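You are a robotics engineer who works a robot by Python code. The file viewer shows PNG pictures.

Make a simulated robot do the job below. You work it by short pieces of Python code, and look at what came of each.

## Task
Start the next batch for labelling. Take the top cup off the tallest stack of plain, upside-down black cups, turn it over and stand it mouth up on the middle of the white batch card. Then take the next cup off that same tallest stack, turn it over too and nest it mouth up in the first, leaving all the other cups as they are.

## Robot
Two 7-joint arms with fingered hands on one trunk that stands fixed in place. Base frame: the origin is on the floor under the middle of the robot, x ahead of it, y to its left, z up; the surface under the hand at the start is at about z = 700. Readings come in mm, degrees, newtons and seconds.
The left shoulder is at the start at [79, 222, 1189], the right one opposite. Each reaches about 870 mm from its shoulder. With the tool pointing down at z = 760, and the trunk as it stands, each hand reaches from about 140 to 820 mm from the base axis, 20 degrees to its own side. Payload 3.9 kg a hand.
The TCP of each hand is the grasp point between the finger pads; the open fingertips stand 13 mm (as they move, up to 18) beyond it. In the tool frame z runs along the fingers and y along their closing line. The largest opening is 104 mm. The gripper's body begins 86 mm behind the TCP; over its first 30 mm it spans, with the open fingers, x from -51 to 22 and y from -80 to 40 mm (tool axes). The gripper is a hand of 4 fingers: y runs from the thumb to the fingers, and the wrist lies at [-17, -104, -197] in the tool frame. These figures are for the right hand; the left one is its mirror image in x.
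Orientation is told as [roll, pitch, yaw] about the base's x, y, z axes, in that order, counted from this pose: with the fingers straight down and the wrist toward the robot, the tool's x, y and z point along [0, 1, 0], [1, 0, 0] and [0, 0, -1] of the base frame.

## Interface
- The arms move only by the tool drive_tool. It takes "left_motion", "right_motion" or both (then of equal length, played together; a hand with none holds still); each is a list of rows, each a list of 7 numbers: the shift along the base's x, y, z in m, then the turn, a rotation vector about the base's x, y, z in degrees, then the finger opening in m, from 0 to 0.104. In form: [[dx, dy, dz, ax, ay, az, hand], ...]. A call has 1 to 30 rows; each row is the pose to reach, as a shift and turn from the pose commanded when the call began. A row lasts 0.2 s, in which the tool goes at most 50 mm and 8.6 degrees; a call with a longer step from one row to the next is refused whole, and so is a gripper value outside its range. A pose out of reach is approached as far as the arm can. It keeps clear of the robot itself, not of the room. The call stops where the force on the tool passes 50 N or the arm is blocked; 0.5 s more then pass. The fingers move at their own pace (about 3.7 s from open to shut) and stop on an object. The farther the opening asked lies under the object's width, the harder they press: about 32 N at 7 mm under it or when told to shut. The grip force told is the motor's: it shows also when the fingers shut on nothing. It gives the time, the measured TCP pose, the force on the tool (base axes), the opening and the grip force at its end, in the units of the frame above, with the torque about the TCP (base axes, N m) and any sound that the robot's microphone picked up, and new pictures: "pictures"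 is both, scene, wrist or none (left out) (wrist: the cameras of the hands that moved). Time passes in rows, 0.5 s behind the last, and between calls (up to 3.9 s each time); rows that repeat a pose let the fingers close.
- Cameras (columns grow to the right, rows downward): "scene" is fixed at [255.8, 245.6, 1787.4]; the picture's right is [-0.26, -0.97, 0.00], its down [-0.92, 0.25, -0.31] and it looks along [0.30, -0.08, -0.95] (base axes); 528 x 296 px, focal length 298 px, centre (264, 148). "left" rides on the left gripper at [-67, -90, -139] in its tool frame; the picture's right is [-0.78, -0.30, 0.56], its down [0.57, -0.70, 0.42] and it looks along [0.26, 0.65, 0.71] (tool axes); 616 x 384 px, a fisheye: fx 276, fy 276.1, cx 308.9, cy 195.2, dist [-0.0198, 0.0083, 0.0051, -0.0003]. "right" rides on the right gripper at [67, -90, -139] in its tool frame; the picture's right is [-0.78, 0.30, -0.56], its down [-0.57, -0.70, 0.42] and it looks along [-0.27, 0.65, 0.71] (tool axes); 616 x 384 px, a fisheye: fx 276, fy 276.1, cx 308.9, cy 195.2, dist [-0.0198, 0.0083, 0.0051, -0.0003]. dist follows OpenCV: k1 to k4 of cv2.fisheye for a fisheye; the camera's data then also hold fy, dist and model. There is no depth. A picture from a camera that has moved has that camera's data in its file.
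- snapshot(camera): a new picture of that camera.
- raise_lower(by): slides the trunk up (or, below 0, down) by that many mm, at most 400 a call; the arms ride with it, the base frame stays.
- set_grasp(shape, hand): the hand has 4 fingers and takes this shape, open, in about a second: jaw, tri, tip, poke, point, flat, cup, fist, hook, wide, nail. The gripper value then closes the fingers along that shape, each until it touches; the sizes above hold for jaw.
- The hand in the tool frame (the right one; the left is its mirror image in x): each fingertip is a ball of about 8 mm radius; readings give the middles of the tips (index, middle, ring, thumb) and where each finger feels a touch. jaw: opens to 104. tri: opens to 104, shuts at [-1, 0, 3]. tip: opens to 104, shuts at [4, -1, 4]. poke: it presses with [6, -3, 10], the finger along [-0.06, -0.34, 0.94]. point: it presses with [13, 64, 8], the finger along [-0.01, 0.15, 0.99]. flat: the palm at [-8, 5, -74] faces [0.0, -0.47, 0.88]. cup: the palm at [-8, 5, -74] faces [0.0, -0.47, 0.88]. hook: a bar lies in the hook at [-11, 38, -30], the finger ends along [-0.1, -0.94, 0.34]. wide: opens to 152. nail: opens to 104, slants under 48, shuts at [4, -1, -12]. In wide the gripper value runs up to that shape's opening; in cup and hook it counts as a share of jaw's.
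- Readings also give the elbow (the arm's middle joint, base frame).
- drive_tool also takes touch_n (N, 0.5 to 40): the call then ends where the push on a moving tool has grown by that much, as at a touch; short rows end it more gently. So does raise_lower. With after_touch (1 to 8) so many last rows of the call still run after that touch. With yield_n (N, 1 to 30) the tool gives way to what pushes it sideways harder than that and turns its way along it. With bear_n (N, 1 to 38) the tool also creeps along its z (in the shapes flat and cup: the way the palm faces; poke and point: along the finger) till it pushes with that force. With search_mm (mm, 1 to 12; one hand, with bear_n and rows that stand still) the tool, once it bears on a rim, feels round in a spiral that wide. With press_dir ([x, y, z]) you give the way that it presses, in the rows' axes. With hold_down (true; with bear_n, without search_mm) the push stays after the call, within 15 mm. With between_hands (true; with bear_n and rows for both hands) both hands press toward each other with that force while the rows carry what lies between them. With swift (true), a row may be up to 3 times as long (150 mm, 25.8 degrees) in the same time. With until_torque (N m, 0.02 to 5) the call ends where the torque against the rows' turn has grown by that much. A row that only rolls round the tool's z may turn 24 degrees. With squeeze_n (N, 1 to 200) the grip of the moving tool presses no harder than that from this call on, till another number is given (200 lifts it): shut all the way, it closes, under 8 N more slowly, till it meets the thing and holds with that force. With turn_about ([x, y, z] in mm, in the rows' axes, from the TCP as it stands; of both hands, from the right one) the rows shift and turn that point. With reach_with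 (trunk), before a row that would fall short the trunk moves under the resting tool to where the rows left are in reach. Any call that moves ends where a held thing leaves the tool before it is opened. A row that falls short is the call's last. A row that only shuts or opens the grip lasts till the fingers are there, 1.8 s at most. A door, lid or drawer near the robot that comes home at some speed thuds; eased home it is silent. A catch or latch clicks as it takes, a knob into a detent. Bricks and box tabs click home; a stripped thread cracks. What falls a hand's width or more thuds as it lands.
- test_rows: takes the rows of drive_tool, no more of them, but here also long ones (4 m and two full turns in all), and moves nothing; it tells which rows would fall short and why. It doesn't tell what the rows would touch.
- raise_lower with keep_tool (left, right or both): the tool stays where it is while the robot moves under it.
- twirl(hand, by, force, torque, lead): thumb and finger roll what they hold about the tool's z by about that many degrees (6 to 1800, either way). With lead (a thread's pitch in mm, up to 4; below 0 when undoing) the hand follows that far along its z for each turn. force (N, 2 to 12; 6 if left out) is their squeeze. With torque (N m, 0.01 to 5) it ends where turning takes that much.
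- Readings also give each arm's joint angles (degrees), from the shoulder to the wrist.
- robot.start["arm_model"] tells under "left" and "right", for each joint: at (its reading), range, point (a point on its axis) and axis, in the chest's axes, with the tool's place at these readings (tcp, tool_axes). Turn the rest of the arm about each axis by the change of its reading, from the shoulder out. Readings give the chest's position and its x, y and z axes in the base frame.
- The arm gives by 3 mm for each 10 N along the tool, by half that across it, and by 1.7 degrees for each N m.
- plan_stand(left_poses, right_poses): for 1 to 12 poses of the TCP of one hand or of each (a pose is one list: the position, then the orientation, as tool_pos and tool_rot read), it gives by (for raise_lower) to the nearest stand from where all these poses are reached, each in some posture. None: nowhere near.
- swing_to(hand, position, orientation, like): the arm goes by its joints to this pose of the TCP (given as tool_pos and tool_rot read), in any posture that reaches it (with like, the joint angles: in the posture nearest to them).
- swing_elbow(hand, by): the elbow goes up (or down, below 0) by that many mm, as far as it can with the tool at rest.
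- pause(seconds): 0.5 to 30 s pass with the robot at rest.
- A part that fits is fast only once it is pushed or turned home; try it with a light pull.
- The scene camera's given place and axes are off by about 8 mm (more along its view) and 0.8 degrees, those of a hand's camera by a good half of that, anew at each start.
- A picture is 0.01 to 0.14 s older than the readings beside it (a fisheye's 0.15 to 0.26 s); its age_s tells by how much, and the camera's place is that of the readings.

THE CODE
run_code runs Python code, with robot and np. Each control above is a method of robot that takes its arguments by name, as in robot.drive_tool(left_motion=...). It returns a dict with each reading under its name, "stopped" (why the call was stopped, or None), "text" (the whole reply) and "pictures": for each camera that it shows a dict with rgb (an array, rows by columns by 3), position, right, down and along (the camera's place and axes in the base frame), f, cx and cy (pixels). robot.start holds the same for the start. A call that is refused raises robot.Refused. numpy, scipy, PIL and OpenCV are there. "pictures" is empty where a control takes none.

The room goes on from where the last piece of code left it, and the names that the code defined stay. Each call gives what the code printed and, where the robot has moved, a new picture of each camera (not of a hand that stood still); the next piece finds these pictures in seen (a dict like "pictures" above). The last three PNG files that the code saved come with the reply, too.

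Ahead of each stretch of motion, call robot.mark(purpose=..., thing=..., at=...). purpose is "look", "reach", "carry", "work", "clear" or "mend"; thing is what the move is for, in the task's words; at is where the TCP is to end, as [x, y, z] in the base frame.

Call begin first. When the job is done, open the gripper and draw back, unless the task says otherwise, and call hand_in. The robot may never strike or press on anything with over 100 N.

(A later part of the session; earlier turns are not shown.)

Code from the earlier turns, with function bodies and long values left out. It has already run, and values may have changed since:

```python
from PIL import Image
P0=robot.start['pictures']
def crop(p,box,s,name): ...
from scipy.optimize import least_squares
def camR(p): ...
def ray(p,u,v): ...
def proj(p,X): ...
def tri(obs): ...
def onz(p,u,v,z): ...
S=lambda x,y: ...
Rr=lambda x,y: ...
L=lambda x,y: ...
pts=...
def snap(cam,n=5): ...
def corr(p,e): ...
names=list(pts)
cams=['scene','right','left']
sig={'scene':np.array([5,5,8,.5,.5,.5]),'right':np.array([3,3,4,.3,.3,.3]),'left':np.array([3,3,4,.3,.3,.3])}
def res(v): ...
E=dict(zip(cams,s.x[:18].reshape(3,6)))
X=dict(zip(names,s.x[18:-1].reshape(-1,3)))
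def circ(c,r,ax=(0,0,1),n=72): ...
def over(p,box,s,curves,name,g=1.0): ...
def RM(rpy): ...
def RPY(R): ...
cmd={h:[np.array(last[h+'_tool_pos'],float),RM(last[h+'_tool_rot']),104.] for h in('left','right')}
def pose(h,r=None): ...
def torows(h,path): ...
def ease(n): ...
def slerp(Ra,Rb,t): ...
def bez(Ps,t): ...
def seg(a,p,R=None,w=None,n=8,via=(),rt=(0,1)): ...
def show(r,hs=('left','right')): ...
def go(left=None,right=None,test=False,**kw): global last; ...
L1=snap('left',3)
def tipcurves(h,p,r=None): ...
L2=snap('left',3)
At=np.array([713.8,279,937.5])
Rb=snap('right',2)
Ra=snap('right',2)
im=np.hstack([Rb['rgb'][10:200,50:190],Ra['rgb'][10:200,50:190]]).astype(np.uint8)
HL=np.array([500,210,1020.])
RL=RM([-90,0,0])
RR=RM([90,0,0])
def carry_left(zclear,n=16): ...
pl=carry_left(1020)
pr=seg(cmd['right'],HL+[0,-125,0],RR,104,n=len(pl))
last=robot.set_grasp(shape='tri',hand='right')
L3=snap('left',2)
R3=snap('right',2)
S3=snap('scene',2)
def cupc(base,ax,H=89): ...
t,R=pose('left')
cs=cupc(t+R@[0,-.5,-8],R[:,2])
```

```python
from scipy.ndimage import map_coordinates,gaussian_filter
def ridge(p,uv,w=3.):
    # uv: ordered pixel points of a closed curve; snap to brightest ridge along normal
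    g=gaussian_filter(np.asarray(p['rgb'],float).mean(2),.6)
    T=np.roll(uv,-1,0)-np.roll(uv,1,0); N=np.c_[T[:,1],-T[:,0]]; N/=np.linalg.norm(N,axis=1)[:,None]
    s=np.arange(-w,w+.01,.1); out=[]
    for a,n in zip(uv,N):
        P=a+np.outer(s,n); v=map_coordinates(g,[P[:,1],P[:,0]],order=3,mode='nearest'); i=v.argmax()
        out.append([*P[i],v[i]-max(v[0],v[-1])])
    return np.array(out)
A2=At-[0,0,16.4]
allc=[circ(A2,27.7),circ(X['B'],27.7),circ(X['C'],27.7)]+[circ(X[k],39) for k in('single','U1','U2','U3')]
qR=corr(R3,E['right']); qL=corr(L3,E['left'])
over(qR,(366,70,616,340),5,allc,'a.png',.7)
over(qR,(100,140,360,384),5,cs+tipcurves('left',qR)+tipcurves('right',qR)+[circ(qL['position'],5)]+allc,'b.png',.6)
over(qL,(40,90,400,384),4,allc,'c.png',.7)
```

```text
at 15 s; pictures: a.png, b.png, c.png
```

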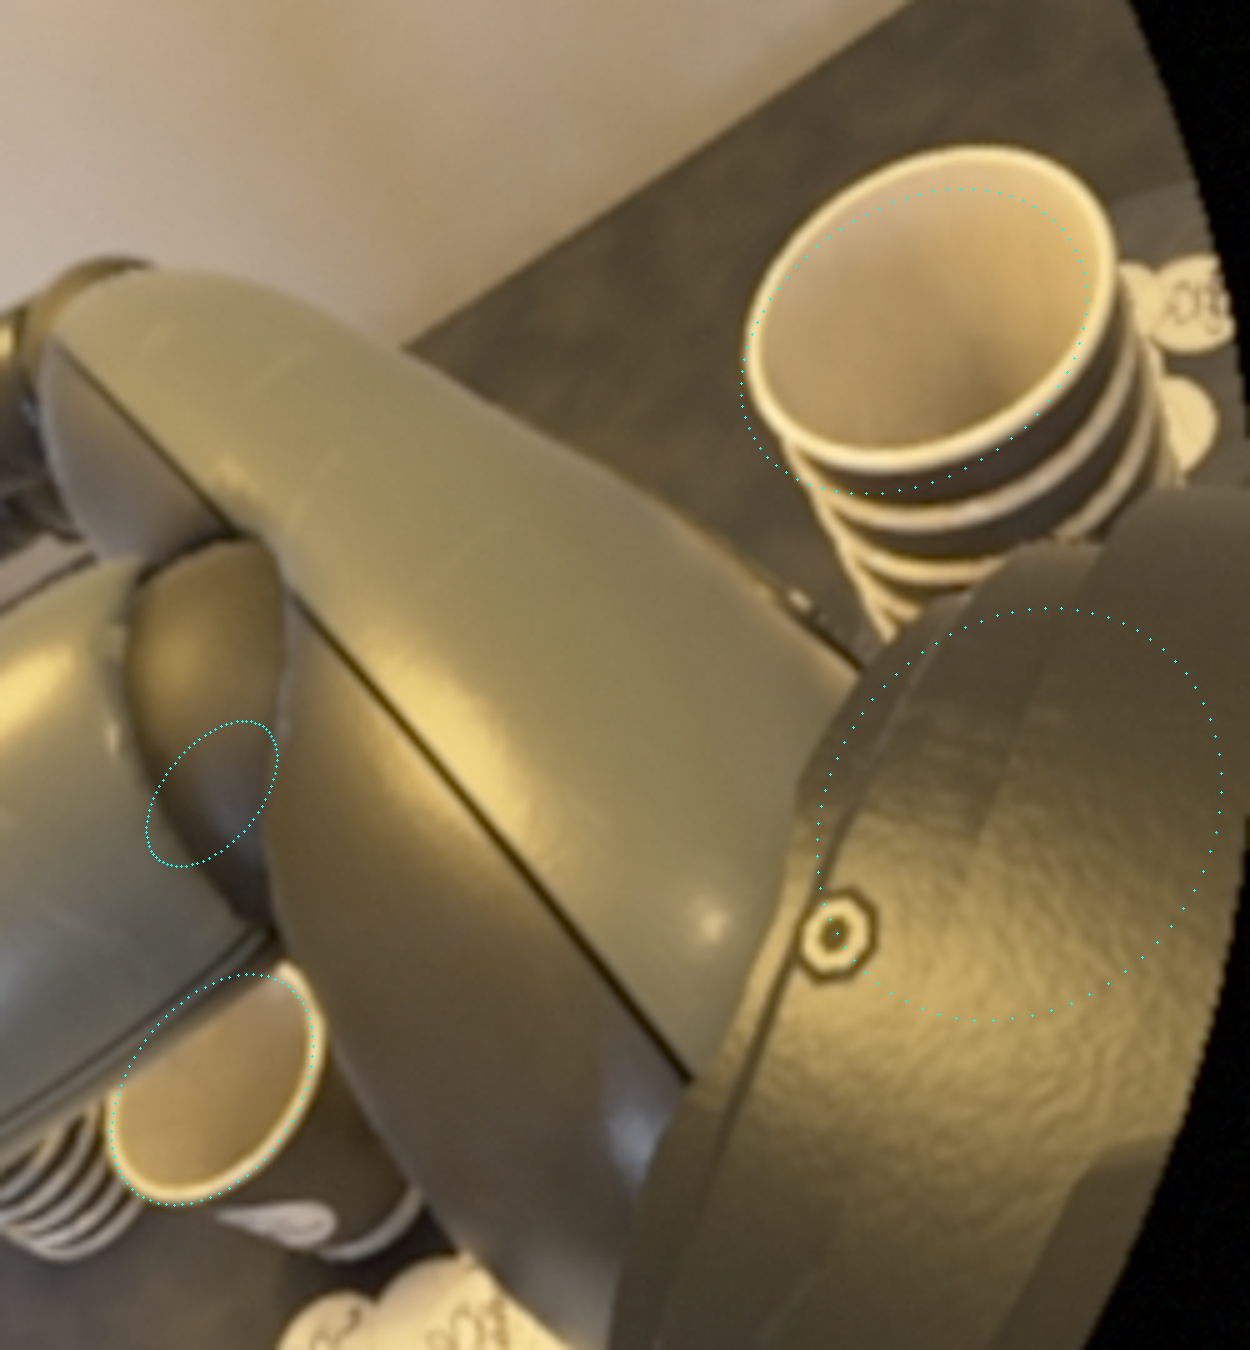

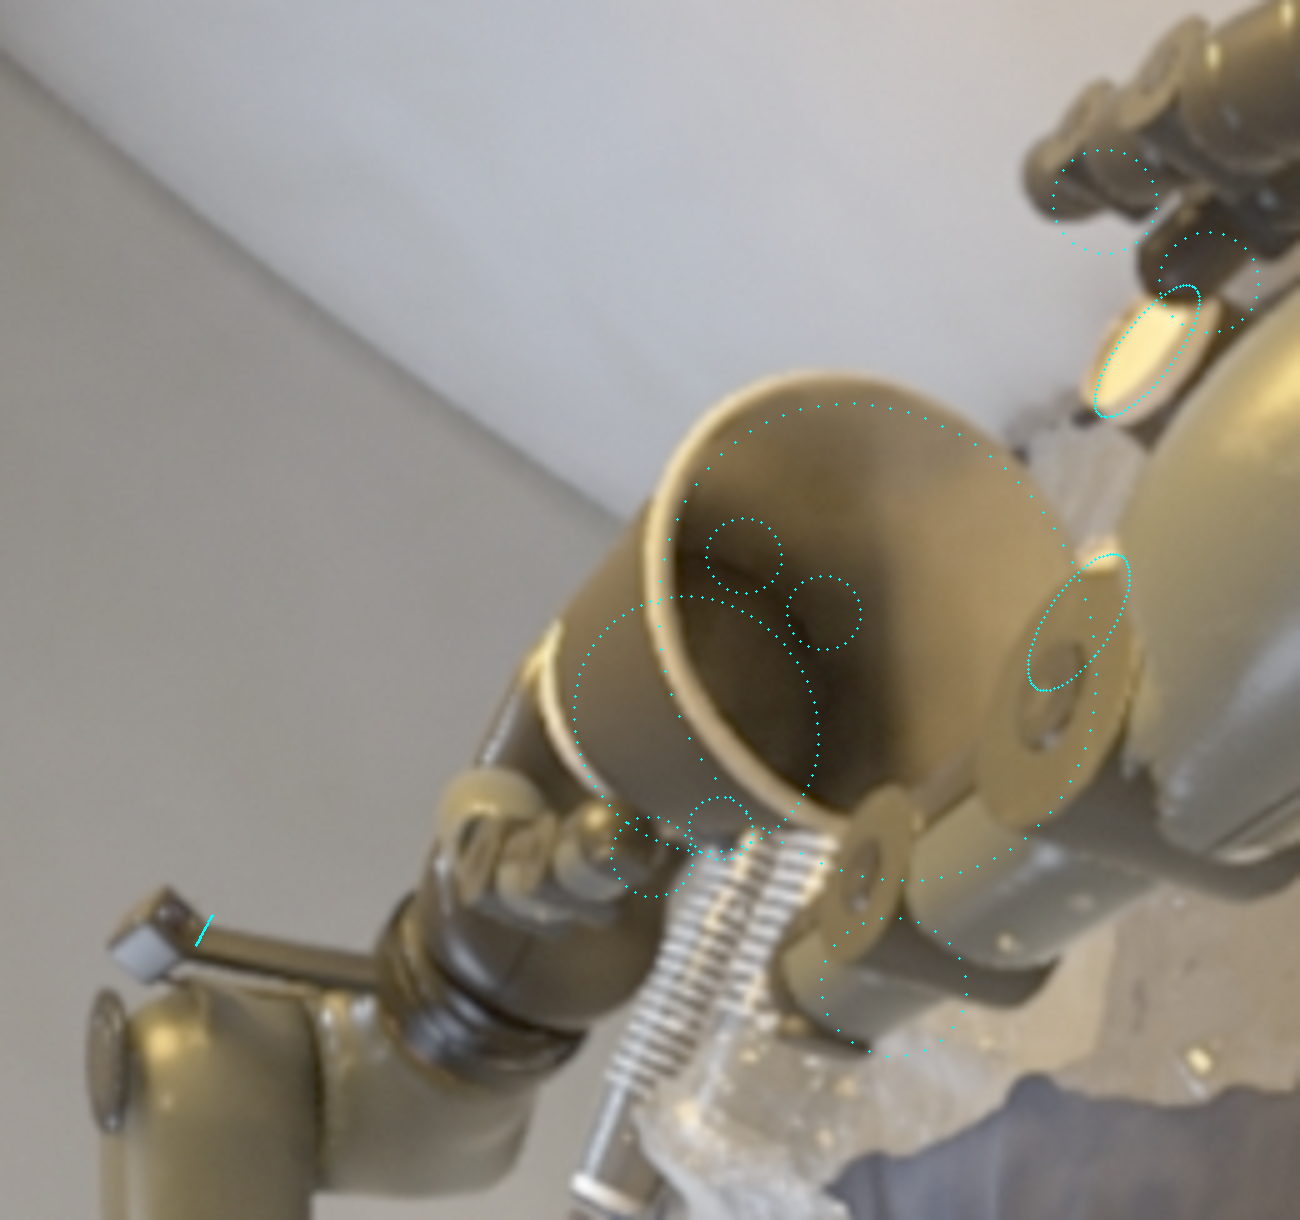

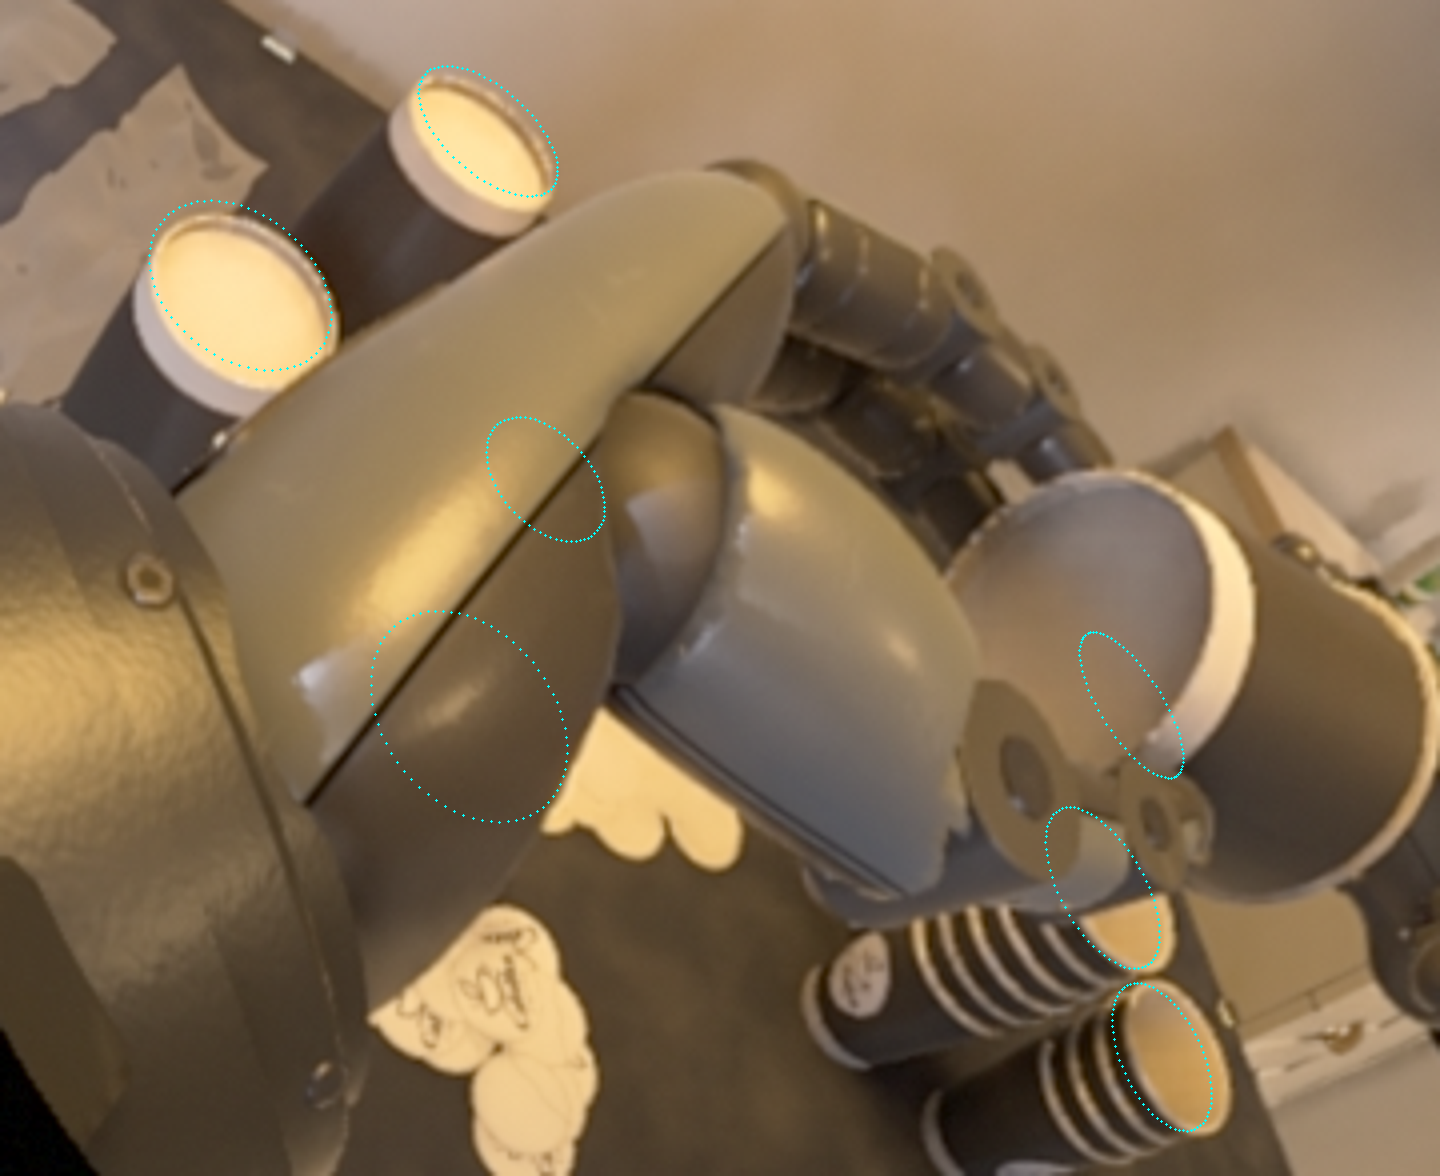

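```python
mount={}
for h in('left','right'):
    t,R=pose(h,robot.start); mount[h]=(R.T@(P0[h]['position']-t),R.T@camR(P0[h])); print(h,mount[h][0])
def toolfrom(h,p):
    R=camR(p)@mount[h][1].T; return p['position']-R@mount[h][0],R
for h,p in(('left',L3),('right',R3),('left',L2),('left',L1)):
    t,R=toolfrom(h,p); print(h,t,RPY(R))
def px(box,s,l): return np.array([(box[0]+x/s-.5,box[1]+y/s-.5) for x,y in l])
def cdist(q,C,uv):
    P=proj(q,C); Q=np.roll(P,-1,0); out=[]
    for a in uv:
        i=np.argmin(np.linalg.norm((P+Q)/2-a,axis=1)); d=Q[i]-P[i]; d/=np.linalg.norm(d); e=a-P[i]; out.append(d[0]*e[1]-d[1]*e[0])
    return np.array(out)
edge=[('right',R3,'U1',px((366,70),5,[(753,360),(785,260),(860,187),(975,153),(1070,185),(1106,260),(1080,350),(1000,430),(880,462),(790,430)])),
('right',R3,'single',px((366,70),5,[(112,1130),(130,1182),(180,1197),(250,1160),(300,1095),(316,1030),(290,970)])),
('left',L3,'B',px((40,90),4,[(152,275),(170,228),(210,215),(270,232),(320,280),(335,325),(270,377),(200,352),(165,315)])),
('left',L3,'A2',px((40,90),4,[(415,100),(440,74),(490,88),(535,128),(554,175),(530,205),(480,194),(432,150)])),
('left',L1,'A',px((230,140),5,[(415,630),(450,510),(520,450),(595,432),(680,465),(730,560),(720,660),(650,745),(550,787),(450,745)])),
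('left',L2,'A',px((230,140),5,[(240,425),(320,345),(420,316),(510,345),(562,440),(555,550),(500,650),(410,715)])),
('left',L1,'single',px((0,0),2,[(938,655),(965,603),(1015,584),(1060,605),(1073,650),(1050,703),(1000,726),(955,708)])),
('right',R3,'rim',px((100,140),5,[(652,570),(668,480),(720,410),(830,375),(930,400),(1010,460),(668,660),(725,750),(810,817)])),
('left',L3,'rim',px((40,90),4,[(1360,598),(1410,645),(1432,720),(1405,810),(1345,875),(1280,897)])),
('left',L3,'base',px((40,90),4,[(975,537),(1040,488),(1110,472),(1175,505),(1212,590),(1200,670),(1160,735)]))]
cupS=px((190,90),7,[(630,310),(655,370),(668,430),(660,470)])
def res(v):
    E_=dict(zip(cams,v[:18].reshape(3,6))); n=len(names); X_=dict(zip(names,v[18:18+3*n].reshape(-1,3))); w=v[18+3*n:]
    zt,rb,rr,pitch,H=w[:5]; cb=w[5:8]; ax=np.array([w[8],-1,w[9]]); ax/=np.linalg.norm(ax); r=[]
    for i,c in enumerate(cams):
        q=corr(P0[c],E_[c]); uv=np.array([pts[k][i][1:] for k in names])
        r+=list(((proj(q,np.array([X_[k] for k in names]))-uv)/.5).ravel()); r+=list(E_[c]/sig[c])
    for k in('c1','c2','c3','c4'): r.append((X_[k][2]-zt)/.5)
    r.append((zt-701)/4); r.append((X_['single'][2]+1.5-zt-H)/1.); r.append((X_['A'][2]-zt-H-9*pitch)/1.);r.append((X_['B'][2]-zt-H-6*pitch)/1.)
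    for c,p,k,uv in edge:
        if k=='rim': C=circ(cb+ax*(H-1.5),rr,ax)
        elif k=='base': C=circ(cb,rb,ax)
        elif k=='A2': C=circ(X_['A']-[0,0,pitch],rb)
        else: C=circ(X_[k],rb if k in'ABC' else rr)
        r+=list(cdist(corr(p,E_[c]),C,uv)/1.)
    return np.array(r)
v0=np.r_[np.concatenate([E[c] for c in cams]),np.concatenate([X[k] for k in names]),701,27.3,39,16.4,89,499.5,218,1021,0,0]
s=least_squares(res,v0,loss='soft_l1'); v=s.x; n=len(names)
E=dict(zip(cams,v[:18].reshape(3,6))); X=dict(zip(names,v[18:18+3*n].reshape(-1,3))); w=v[18+3*n:]
print(s.cost,E,w,np.degrees(w[8:]))
for k in X: print(k,X[k])
card=np.mean([X[k] for k in('c1','c2','c3','c4')],0); print(card)
zt,rb,rr,pitch,H=w[:5]; cb=w[5:8]; ax=np.array([w[8],-1,w[9]]); ax/=np.linalg.norm(ax); print('mouth',cb+ax*H)
def cupc(base,ax):
    ax=np.array(ax)/np.linalg.norm(ax); return [circ(base,rb,ax),circ(base+ax*(H-1.5),rr,ax)]
def tipcurves(h,ph,q):
    t,R=toolfrom(h,ph); return [circ(t+R@np.array(f),8,t+R@np.array(f)-q['position'],24) for f in last[h+'_fingertips']]
qR=corr(R3,E['right']);qS=corr(S3,E['scene'])
over(qR,(100,140,360,384),5,cupc(cb,ax)+tipcurves('left',L3,qR)+tipcurves('right',R3,qR),'b.png',.6)
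over(qS,(190,90,350,220),7,cupc(cb,ax)+tipcurves('left',L3,qS)+tipcurves('right',R3,qS),'c.png',.6)
```

```text
left [ -66.2   -90.06 -140.26]
right [  66.11  -89.98 -139.12]
left [ 498.58  210.69 1022.44] [-90.02   0.01   0.3 ]
right [ 498.72   84.26 1023.26] [90.14 -0.09 -0.13]
left [713.02 278.14 927.81] [-0.07 -0.03  0.01]
left [714.67 280.07 975.38] [-0.01  0.03  0.  ]
22.34983232417685 {'scene': array([ 1.18,  0.55, -2.29,  0.3 ,  0.51,  0.74]), 'right': array([ 7.19,  2.6 ,  0.83, -0.22, -0.45, -0.03]), 'left': array([-0.64, -0.26,  0.75, -0.16,  0.25, -0.06])} [ 704.3    27.38   38.91   16.     87.3   498.74  214.27 1020.83    0.04   -0.03] [ 2.19 -1.84]
A [713.65 276.53 935.73]
B [634.15 323.61 887.35]
C [695.93 178.77 820.12]
single [604.44 191.39 790.65]
c1 [445.64 125.29 704.31]
c2 [372.11 102.02 704.27]
c3 [333.91 224.16 704.32]
c4 [406.45 247.3  704.24]
U1 [630.4  -77.21 900.12]
U2 [550.18 -57.77 866.34]
U3 [ 480.7  -121.66  831.78]
[389.52 174.69 704.29]
mouth [ 502.07  127.07 1018.04]
at 15 s; pictures: b.png, c.png
```

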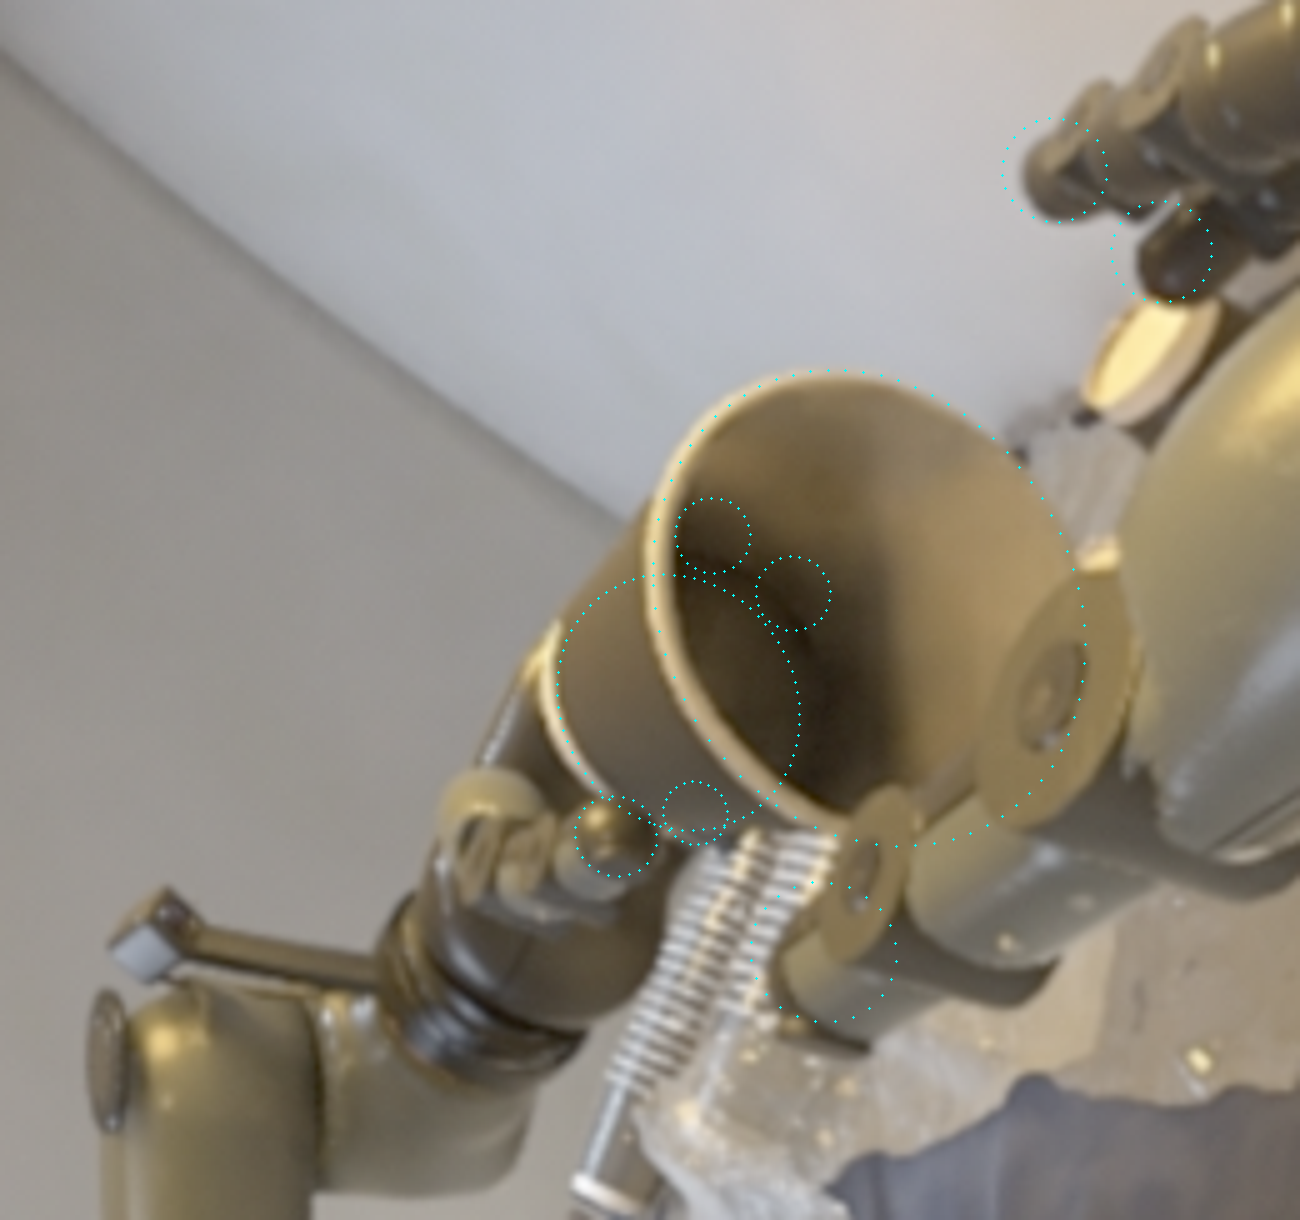

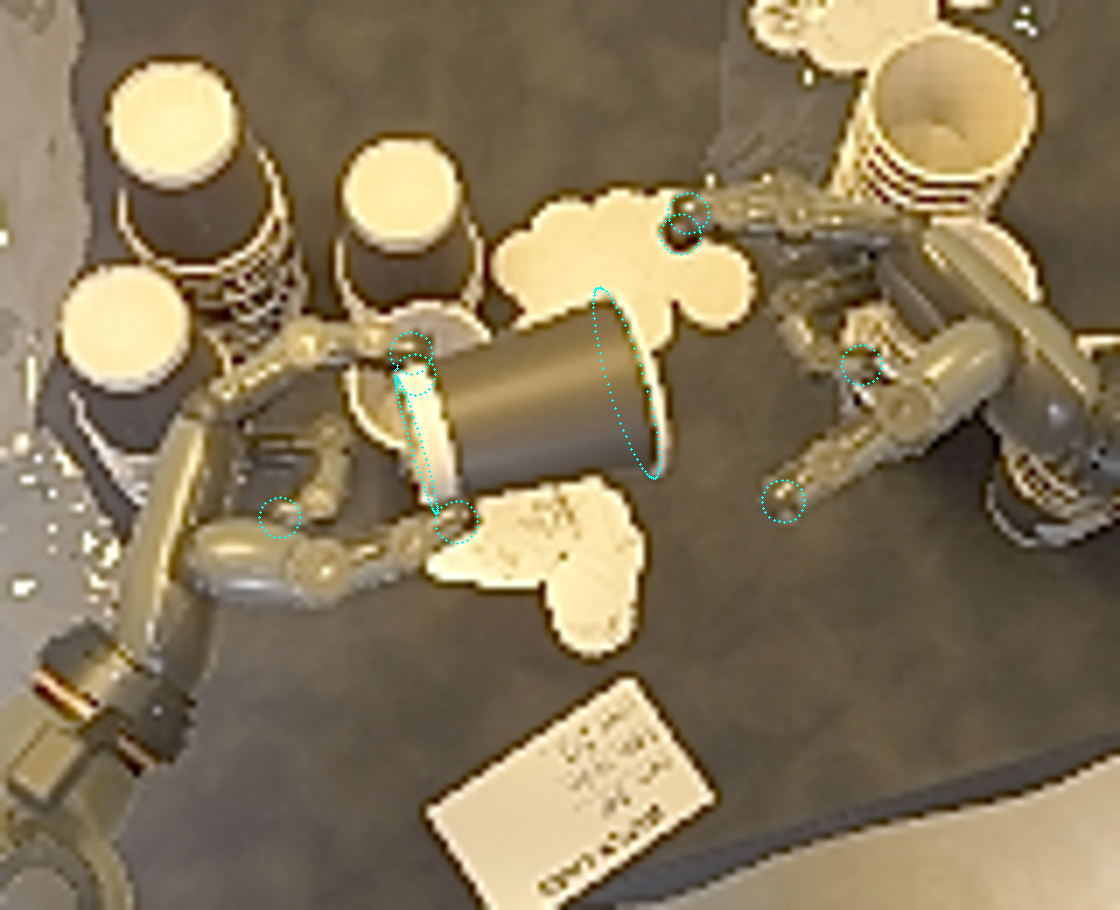

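```python
tipobs=[('right',R3,[[12.0,59.0,2.9],[-10.2,60.0,3.9],[0.2,-60.5,0.8]],px((100,140),5,[(1068,178),(1180,262),(855,978)])),
('left',L1,[[-11.5,49.8,3.7],[10.9,48.5,3.8],[0.2,-51.4,3.2]],px((230,140),5,[(368,245),(255,320),(548,905)]))]
pics=[P0['right'],P0['left'],L1,L2,L3,R3]
def pidx(p): return [i for i,a in enumerate(pics) if a is p][0]
def res(v):
    E_=dict(zip(cams,v[:18].reshape(3,6))); n=len(names); X_=dict(zip(names,v[18:18+3*n].reshape(-1,3))); w=v[18+3*n:]
    zt,rb,rr,pitch,H=w[:5]; cb=w[5:8]; ax=np.array([w[8],-1,w[9]]); ax/=np.linalg.norm(ax); r=[]
    D=w[10:].reshape(-1,6); r+=list((D/[.8,.8,.8,.08,.08,.08]).ravel())
    cc=lambda p,c: corr(p,E_[c]+(0 if c=='scene' else D[pidx(p)]))
    for i,c in enumerate(cams):
        q=cc(P0[c],c); uv=np.array([pts[k][i][1:] for k in names])
        r+=list(((proj(q,np.array([X_[k] for k in names]))-uv)/.5).ravel()); r+=list(E_[c]/sig[c])
    for k in('c1','c2','c3','c4'): r.append((X_[k][2]-zt)/.5)
    r.append((zt-701)/4); r.append((X_['single'][2]+1.5-zt-H)/1.); r.append((X_['A'][2]-zt-H-9*pitch)/1.);r.append((X_['B'][2]-zt-H-6*pitch)/1.)
    for c,p,k,uv in edge:
        if k=='rim': C=circ(cb+ax*(H-1.5),rr,ax)
        elif k=='base': C=circ(cb,rb,ax)
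        elif k=='A2': C=circ(X_['A']-[0,0,pitch],rb)
        else: C=circ(X_[k],rb if k in'ABC' else rr)
        r+=list(cdist(cc(p,c),C,uv)/1.)
    r+=list(cdist(corr(S3,E_['scene']),circ(cb+ax*(H-1.5),rr,ax),cupS)/.7)
    for c,p,f,uv in tipobs:
        t,R=toolfrom(c,p); r+=list(((proj(corr(p,E_[c]),t+np.array(f)@R.T)-uv)/1.5).ravel())
    return np.array(r)
s=least_squares(res,np.r_[v0,np.zeros(36)],loss='soft_l1'); v=s.x
E=dict(zip(cams,v[:18].reshape(3,6))); X=dict(zip(names,v[18:18+3*n].reshape(-1,3))); w=v[18+3*n:]
print(s.cost,E,w[:10],np.degrees(w[8:10]))
for k in X: print(k,X[k])
card=np.mean([X[k] for k in('c1','c2','c3','c4')],0); print(card)
zt,rb,rr,pitch,H=w[:5]; cb=w[5:8]; ax=np.array([w[8],-1,w[9]]); ax/=np.linalg.norm(ax); print('mouth',cb+ax*H)
```

```text
27.861355321338927 {'scene': array([-1.85,  1.57,  1.73,  0.39,  0.6 ,  0.84]), 'right': array([ 4.75,  0.99,  3.15, -0.29, -0.42,  0.04]), 'left': array([-0.04,  0.02,  0.93, -0.06,  0.12, -0.02])} [ 704.82   27.39   38.54   15.81   88.45  498.86  213.33 1021.37    0.04   -0.03] [ 2.23 -1.59]
A [713.75 276.52 935.92]
B [634.7  323.66 887.63]
C [696.14 179.5  820.8 ]
single [604.93 192.05 792.11]
c1 [446.98 126.76 704.84]
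c2 [373.68 103.69 704.8 ]
c3 [335.73 225.43 704.85]
c4 [408.04 248.38 704.76]
U1 [629.99 -74.94 901.86]
U2 [550.19 -55.12 868.43]
U3 [ 481.26 -118.47  833.7 ]
[391.11 176.06 704.81]
mouth [ 502.3   124.98 1018.92]
at 15 s; pictures: none, as the robot has not moved
```

```python
robot.mark(purpose='reach',thing='rim of the first cup, to turn it mouth up',at=[501,132,1020])
r=go(right=seg(cmd['right'],[501.5,132,1019.5],None,96,n=5))
L4=snap('left',2);R4=snap('right',2);S4=snap('scene',2)
for h,p in(('left',L4),('right',R4)):
    t,R=toolfrom(h,p); print(h,t,RPY(R))
qR=corr(R4,E['right']);qS=corr(S4,E['scene']);qL=corr(L4,E['left'])
over(qR,(160,120,420,384),4,cupc(cb,ax)+tipcurves('right',R4,qR),'a.png',.6)
over(qL,(250,160,470,360),5,cupc(cb,ax)+tipcurves('right',R4,qL),'b.png',.6)
over(qS,(220,105,330,195),9,[],'c.png',.6)
```

```text
clock: 16.1
left_tool_pos: [499.8, 211.1, 1019.9]
left_tool_rot: [-89.8, -0.2, 0.1]
left_wrist_force: [-0.9, -0.6, -0.6]
left_moment: [-0.01, 0.03, -0.02]
left_width: 48.5
left_grasp_force: 5.2
left_shape: tri
left_fingertips: [[-10.4, 32.1, 3.8], [11.2, 31.7, 4.1], [30.2, -4.6, -62.2], [0.7, -32.3, 3.1]]
left_touch: [[-7.9, 27.0, 3.6], [8.9, 25.6, 5.1], -, [0.4, -25.9, 4.2]]
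left_joint angles: [-9.6, 31.2, 15.0, 119.9, 108.2, -55.2, 29.2]
left_elbow: [49.0, 380.5, 944.3]
right_tool_pos: [501.1, 132.4, 1020.4]
right_tool_rot: [90.0, 0.1, -0.1]
right_wrist_force: [0.1, -0.3, -0.3]
right_moment: [-0.03, 0.02, -0.01]
right_width: 92.6
right_grasp_force: 0.0
right_shape: tri
right_fingertips: [[11.6, 53.6, 3.5], [-11.2, 55.7, 3.8], [-30.7, -7.2, -51.8], [0.0, -56.4, 2.5]]
right_joint angles: [25.3, 34.3, -43.0, 105.6, -130.9, 7.8, -96.4]
right_elbow: [219.5, -356.8, 971.1]
right joints allow a turn about the tool's z of: [250.0, -140.0]
trunk travel left (down, up): [-640.0, 300.0]
chest position: [-0.9, -0.5, 1185.8]
chest axes: [[1.0, 0.0, 0.0], [0.0, 1.0, -0.0001], [0.0, 0.0001, 1.0]]
left [ 498.82  210.7  1022.51] [-89.93   0.02   0.24]
right [ 499.95  131.51 1021.46] [90.06  0.05 -0.05]
at 16 s; pictures: scene, right, a.png, b.png, c.png
```

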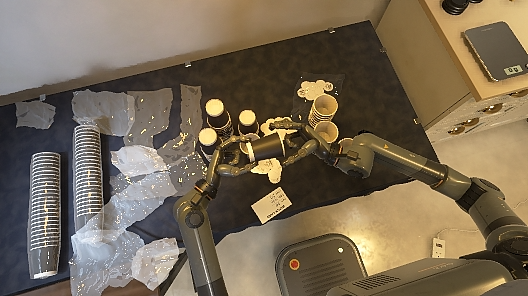

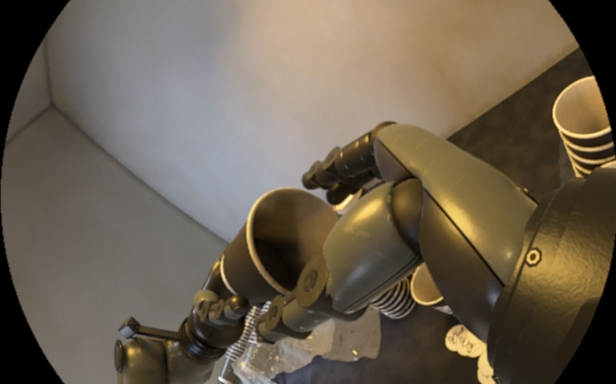

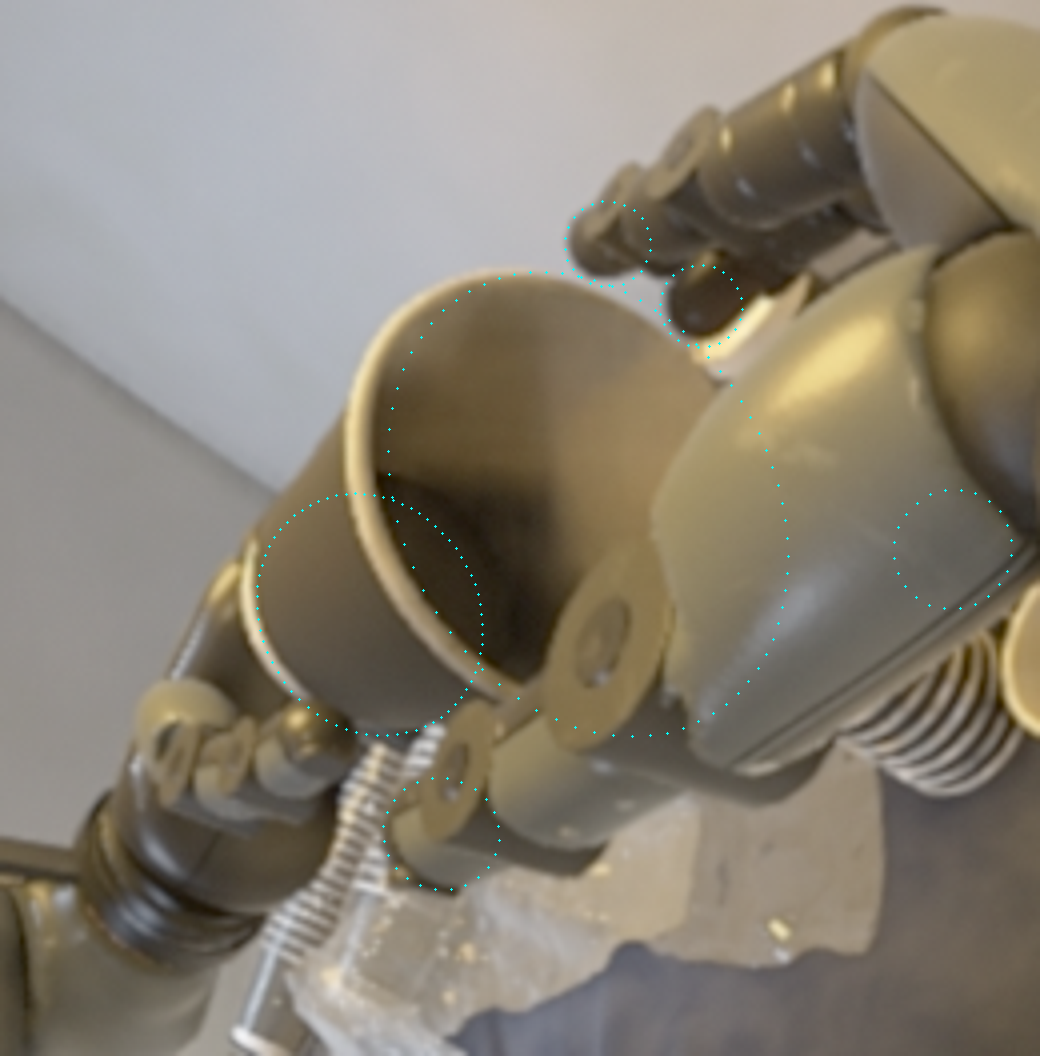

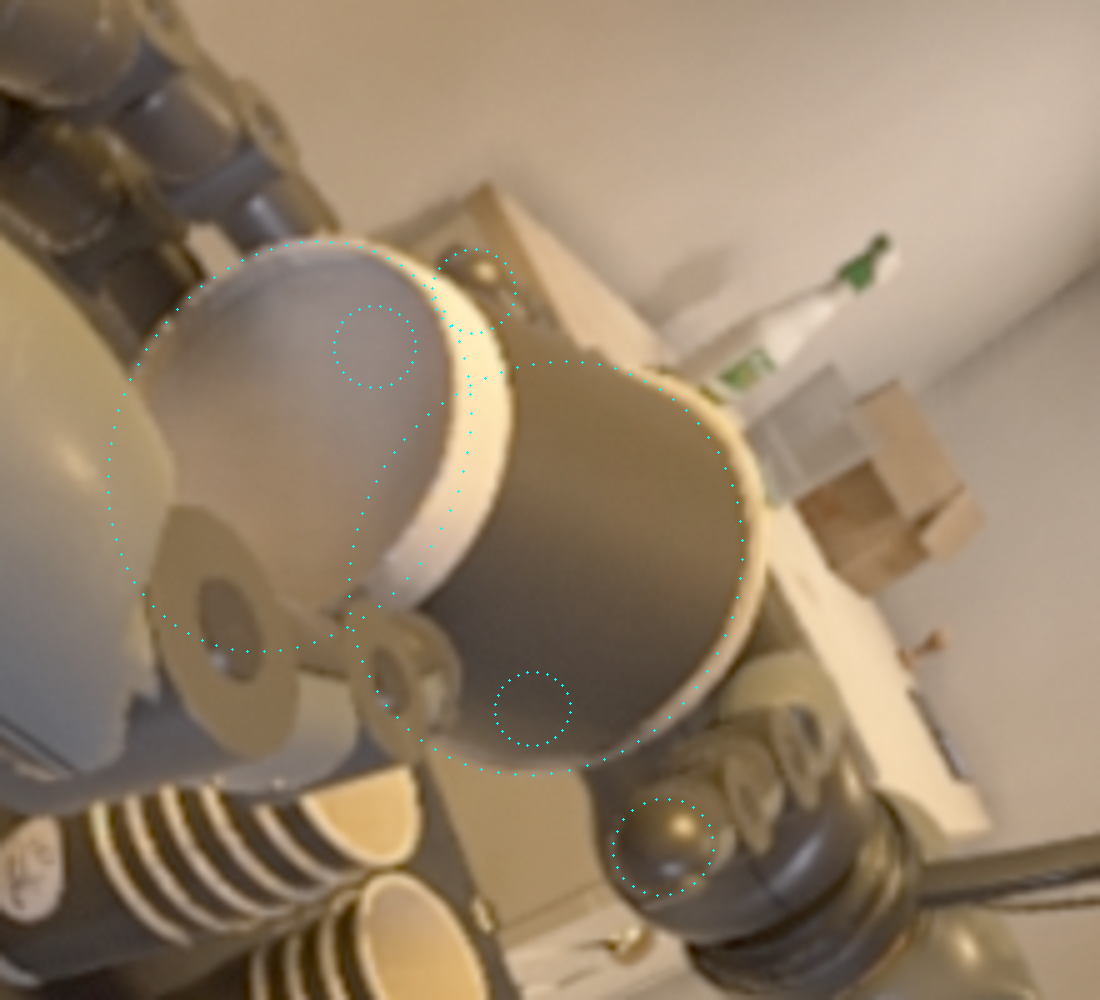

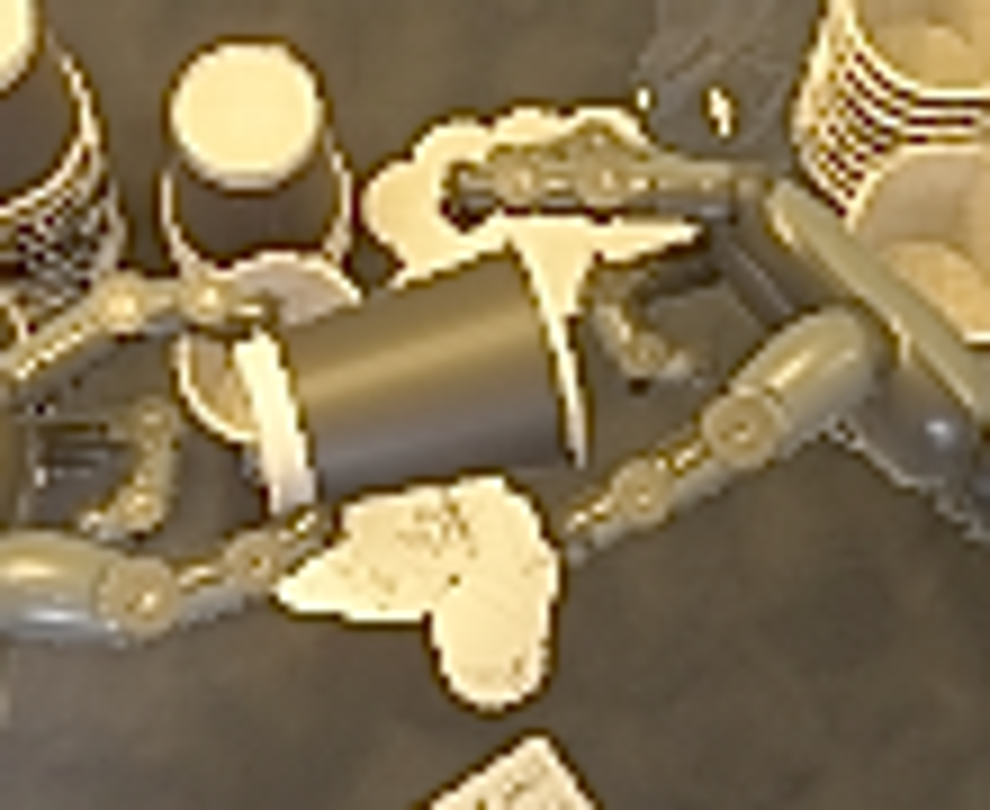

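```python
a=L3['rgb'][180:340,260:430].mean(2); b=L4['rgb'][180:340,260:430].mean(2)
im=(255*(np.dstack([a,b,b])/255)**.6).astype(np.uint8); Image.fromarray(im).resize((170*6,160*6),Image.BICUBIC).save('a.png')
def fitcup(obs,cb0,ax0,prior=0.):
    ax0=np.array(ax0,float); a=np.cross(ax0,[1,0,0]);a/=np.linalg.norm(a);b=np.cross(ax0,a)
    def un(v):
        x=ax0+v[3]*a+v[4]*b; return v[:3],x/np.linalg.norm(x)
    def f(v):
        c,x=un(v); C=cupc(c,x); r=[]
        for q,k,uv in obs: r+=list(cdist(q,C[k],uv))
        return np.r_[r,prior*v[3:]*57]
    s=least_squares(f,np.r_[cb0,0,0]); c,x=un(s.x); print('rms',np.sqrt(np.mean(s.fun**2)),'base',c,'mouth',c+x*H,'axis',x); return c,x
obs=[(qR,1,px((160,120),4,[(356,460),(368,370),(420,300),(510,272),(590,287),(680,342),(375,550),(425,635),(500,692)])),
(qL,1,px((250,160),5,[(660,378),(720,420),(757,500),(750,600),(705,690),(640,745)])),
(qL,0,px((250,160),5,[(165,328),(240,265),(330,240),(410,272),(455,370),(440,480),(385,570)])),
(qS,1,px((220,105),9,[(555,340),(572,400),(580,450)]))]
cb4,ax4=fitcup(obs,cb,ax)
for h,p in(('left',L4),('right',R4)):
    t,R=toolfrom(h,p); print(h,'base',R.T@(cb4-t),'mouth',R.T@(cb4+H*ax4-t))
over(qR,(160,120,420,384),4,cupc(cb4,ax4)+tipcurves('right',R4,qR),'b.png',.6)
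over(qS,(220,105,330,195),9,cupc(cb4,ax4)+tipcurves('right',R4,qS)+tipcurves('left',L4,qS),'c.png',.6)
```

```text
rms 0.9179013557801875 base [ 499.21  214.43 1020.7 ] mouth [ 501.39  126.03 1022.67] axis [ 0.02 -1.    0.02]
left base [ 1.81  0.41 -3.73] mouth [-0.26  2.21 84.68]
right base [-0.85 -0.82 82.92] mouth [ 1.22  1.44 -5.48]
at 16 s; pictures: a.png, b.png, c.png
```

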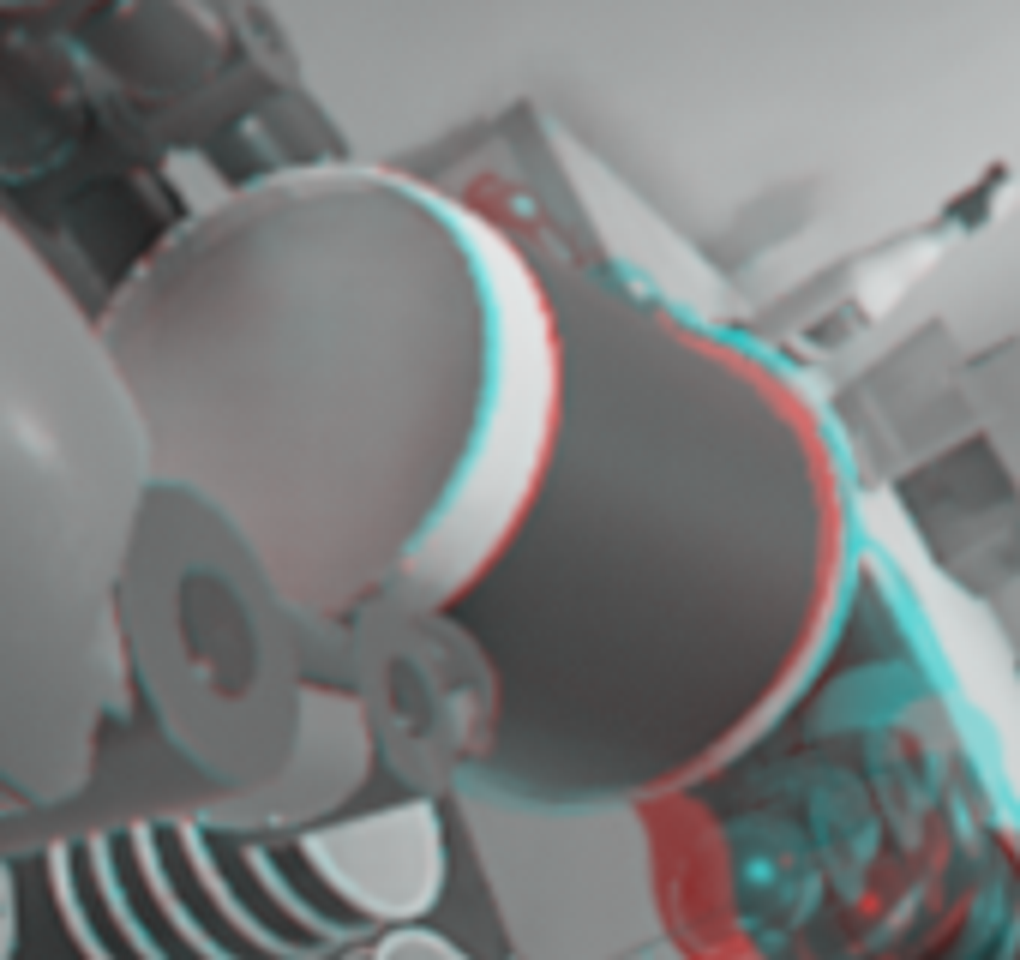

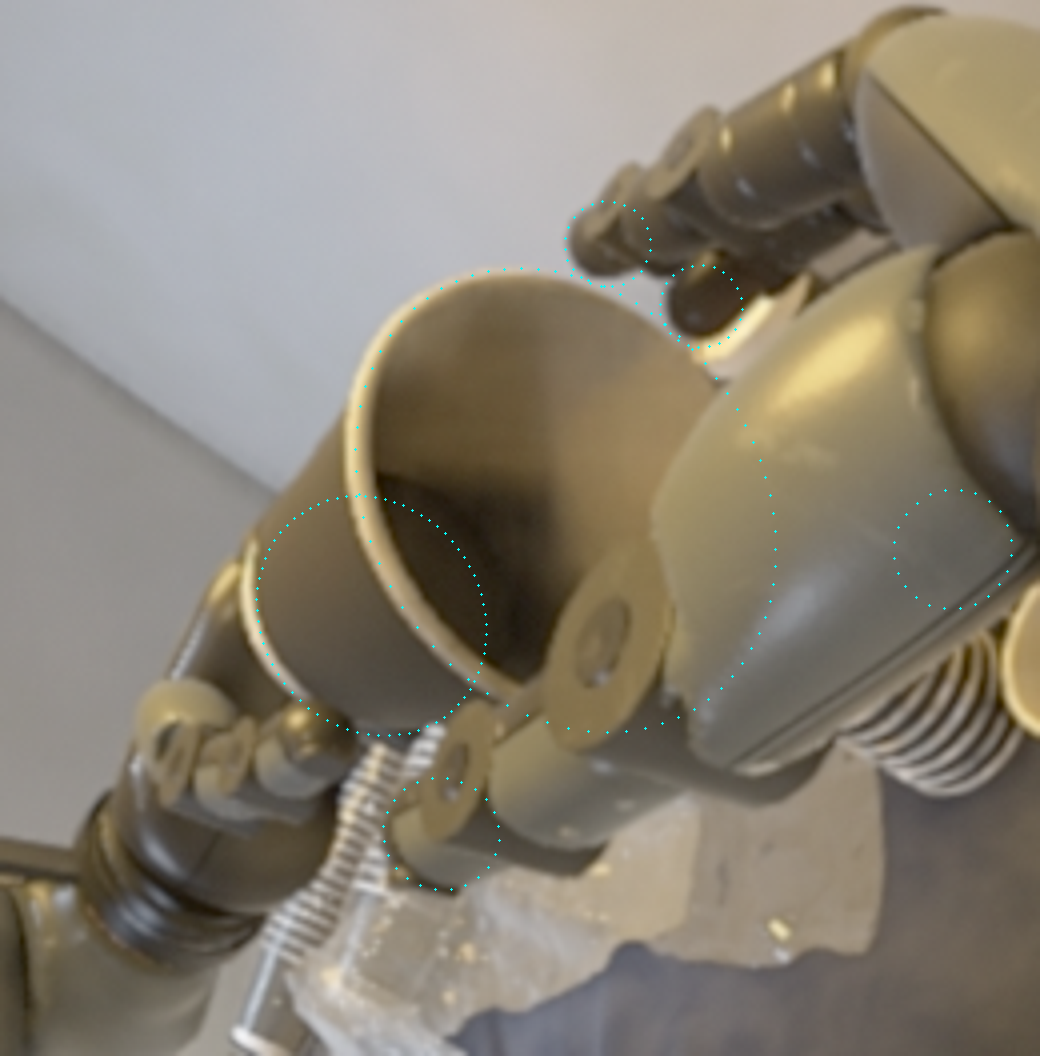

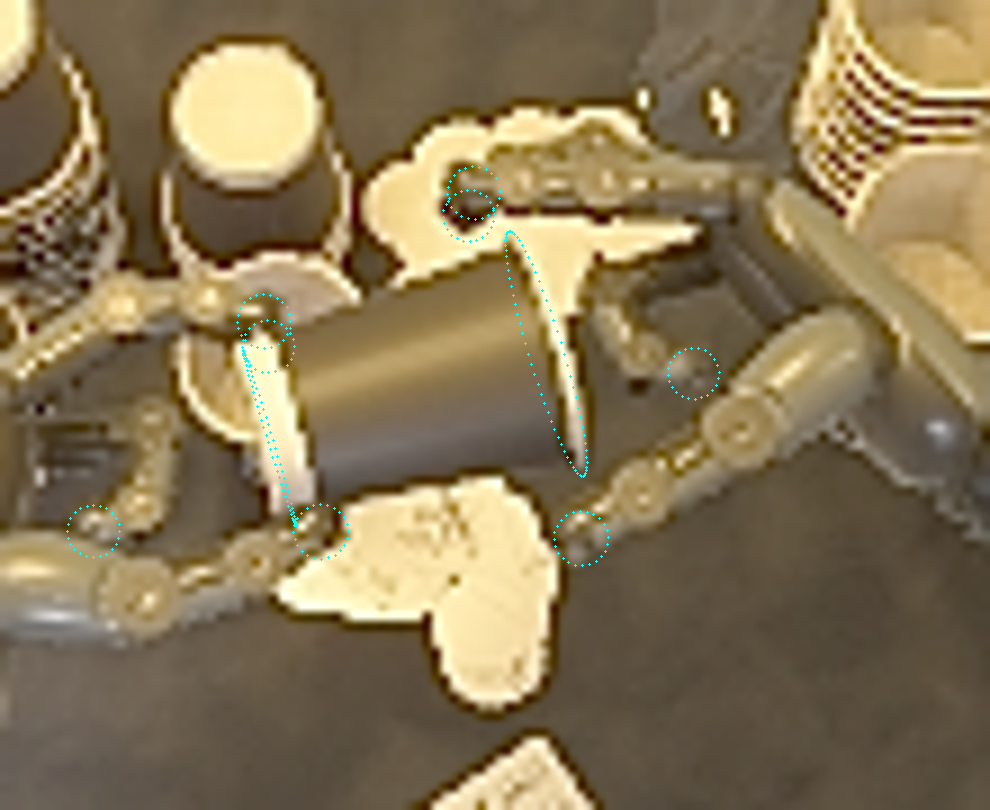

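```python
r=go(right=[[cmd['right'][0],cmd['right'][1],0]],squeeze_n=4)
L5=snap('left',2);R5=snap('right',2);S5=snap('scene',2)
qR=corr(R5,E['right']);qS=corr(S5,E['scene']);qL=corr(L5,E['left'])
over(qR,(160,120,420,384),4,cupc(cb4,ax4)+tipcurves('right',R5,qR),'a.png',.6)
over(qL,(250,160,470,360),5,cupc(cb4,ax4)+tipcurves('right',R5,qL),'b.png',.6)
over(qS,(220,105,330,195),9,[],'c.png',.6)
```

```text
clock: 18.2
left_tool_pos: [500.0, 210.8, 1019.9]
left_tool_rot: [-89.8, -0.2, 0.1]
left_wrist_force: [-0.2, -1.0, 0.2]
left_mean force: [-0.02, -0.37, 0.04]
left_moment: [0.0, -0.04, 0.02]
left_width: 48.0
left_grasp_force: 5.7
left_shape: tri
left_fingertips: [[-10.4, 32.1, 3.8], [11.3, 30.9, 3.8], [30.2, -4.6, -62.2], [-0.7, -33.2, 2.7]]
left_touch: [[-8.3, 26.0, 4.2], [9.3, 25.2, 5.0], -, [-0.5, -25.7, 2.8]]
left_joint angles: [-9.6, 31.2, 14.9, 120.0, 108.1, -55.2, 29.3]
left_elbow: [49.8, 380.3, 942.9]
right_tool_pos: [501.3, 132.6, 1020.5]
right_tool_rot: [90.0, 0.2, -0.2]
right_wrist_force: [-0.3, 1.3, -0.5]
right_mean force: [-0.3, 0.27, 0.03]
right_moment: [0.0, 0.01, -0.02]
right_width: 61.7
right_grasp_force: 3.6
right_shape: tri
right_fingertips: [[10.0, 38.1, 4.1], [-10.5, 36.6, 3.9], [-30.1, -6.6, -59.0], [0.0, -41.6, 3.1]]
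right_touch: [[7.8, 34.2, -2.0], [-9.3, 31.1, 2.9], -, [-0.7, -36.4, -5.4]]
right_joint angles: [25.2, 34.2, -42.9, 105.6, -131.0, 7.9, -96.4]
right_elbow: [218.5, -358.5, 973.5]
right joints allow a turn about the tool's z of: [250.0, -140.0]
trunk travel left (down, up): [-640.0, 300.0]
chest position: [-0.7, -0.5, 1185.8]
chest axes: [[1.0, 0.0, -0.0001], [0.0, 1.0, -0.0001], [0.0001, 0.0001, 1.0]]
at 18 s; pictures: scene, right, a.png, b.png, c.png
```

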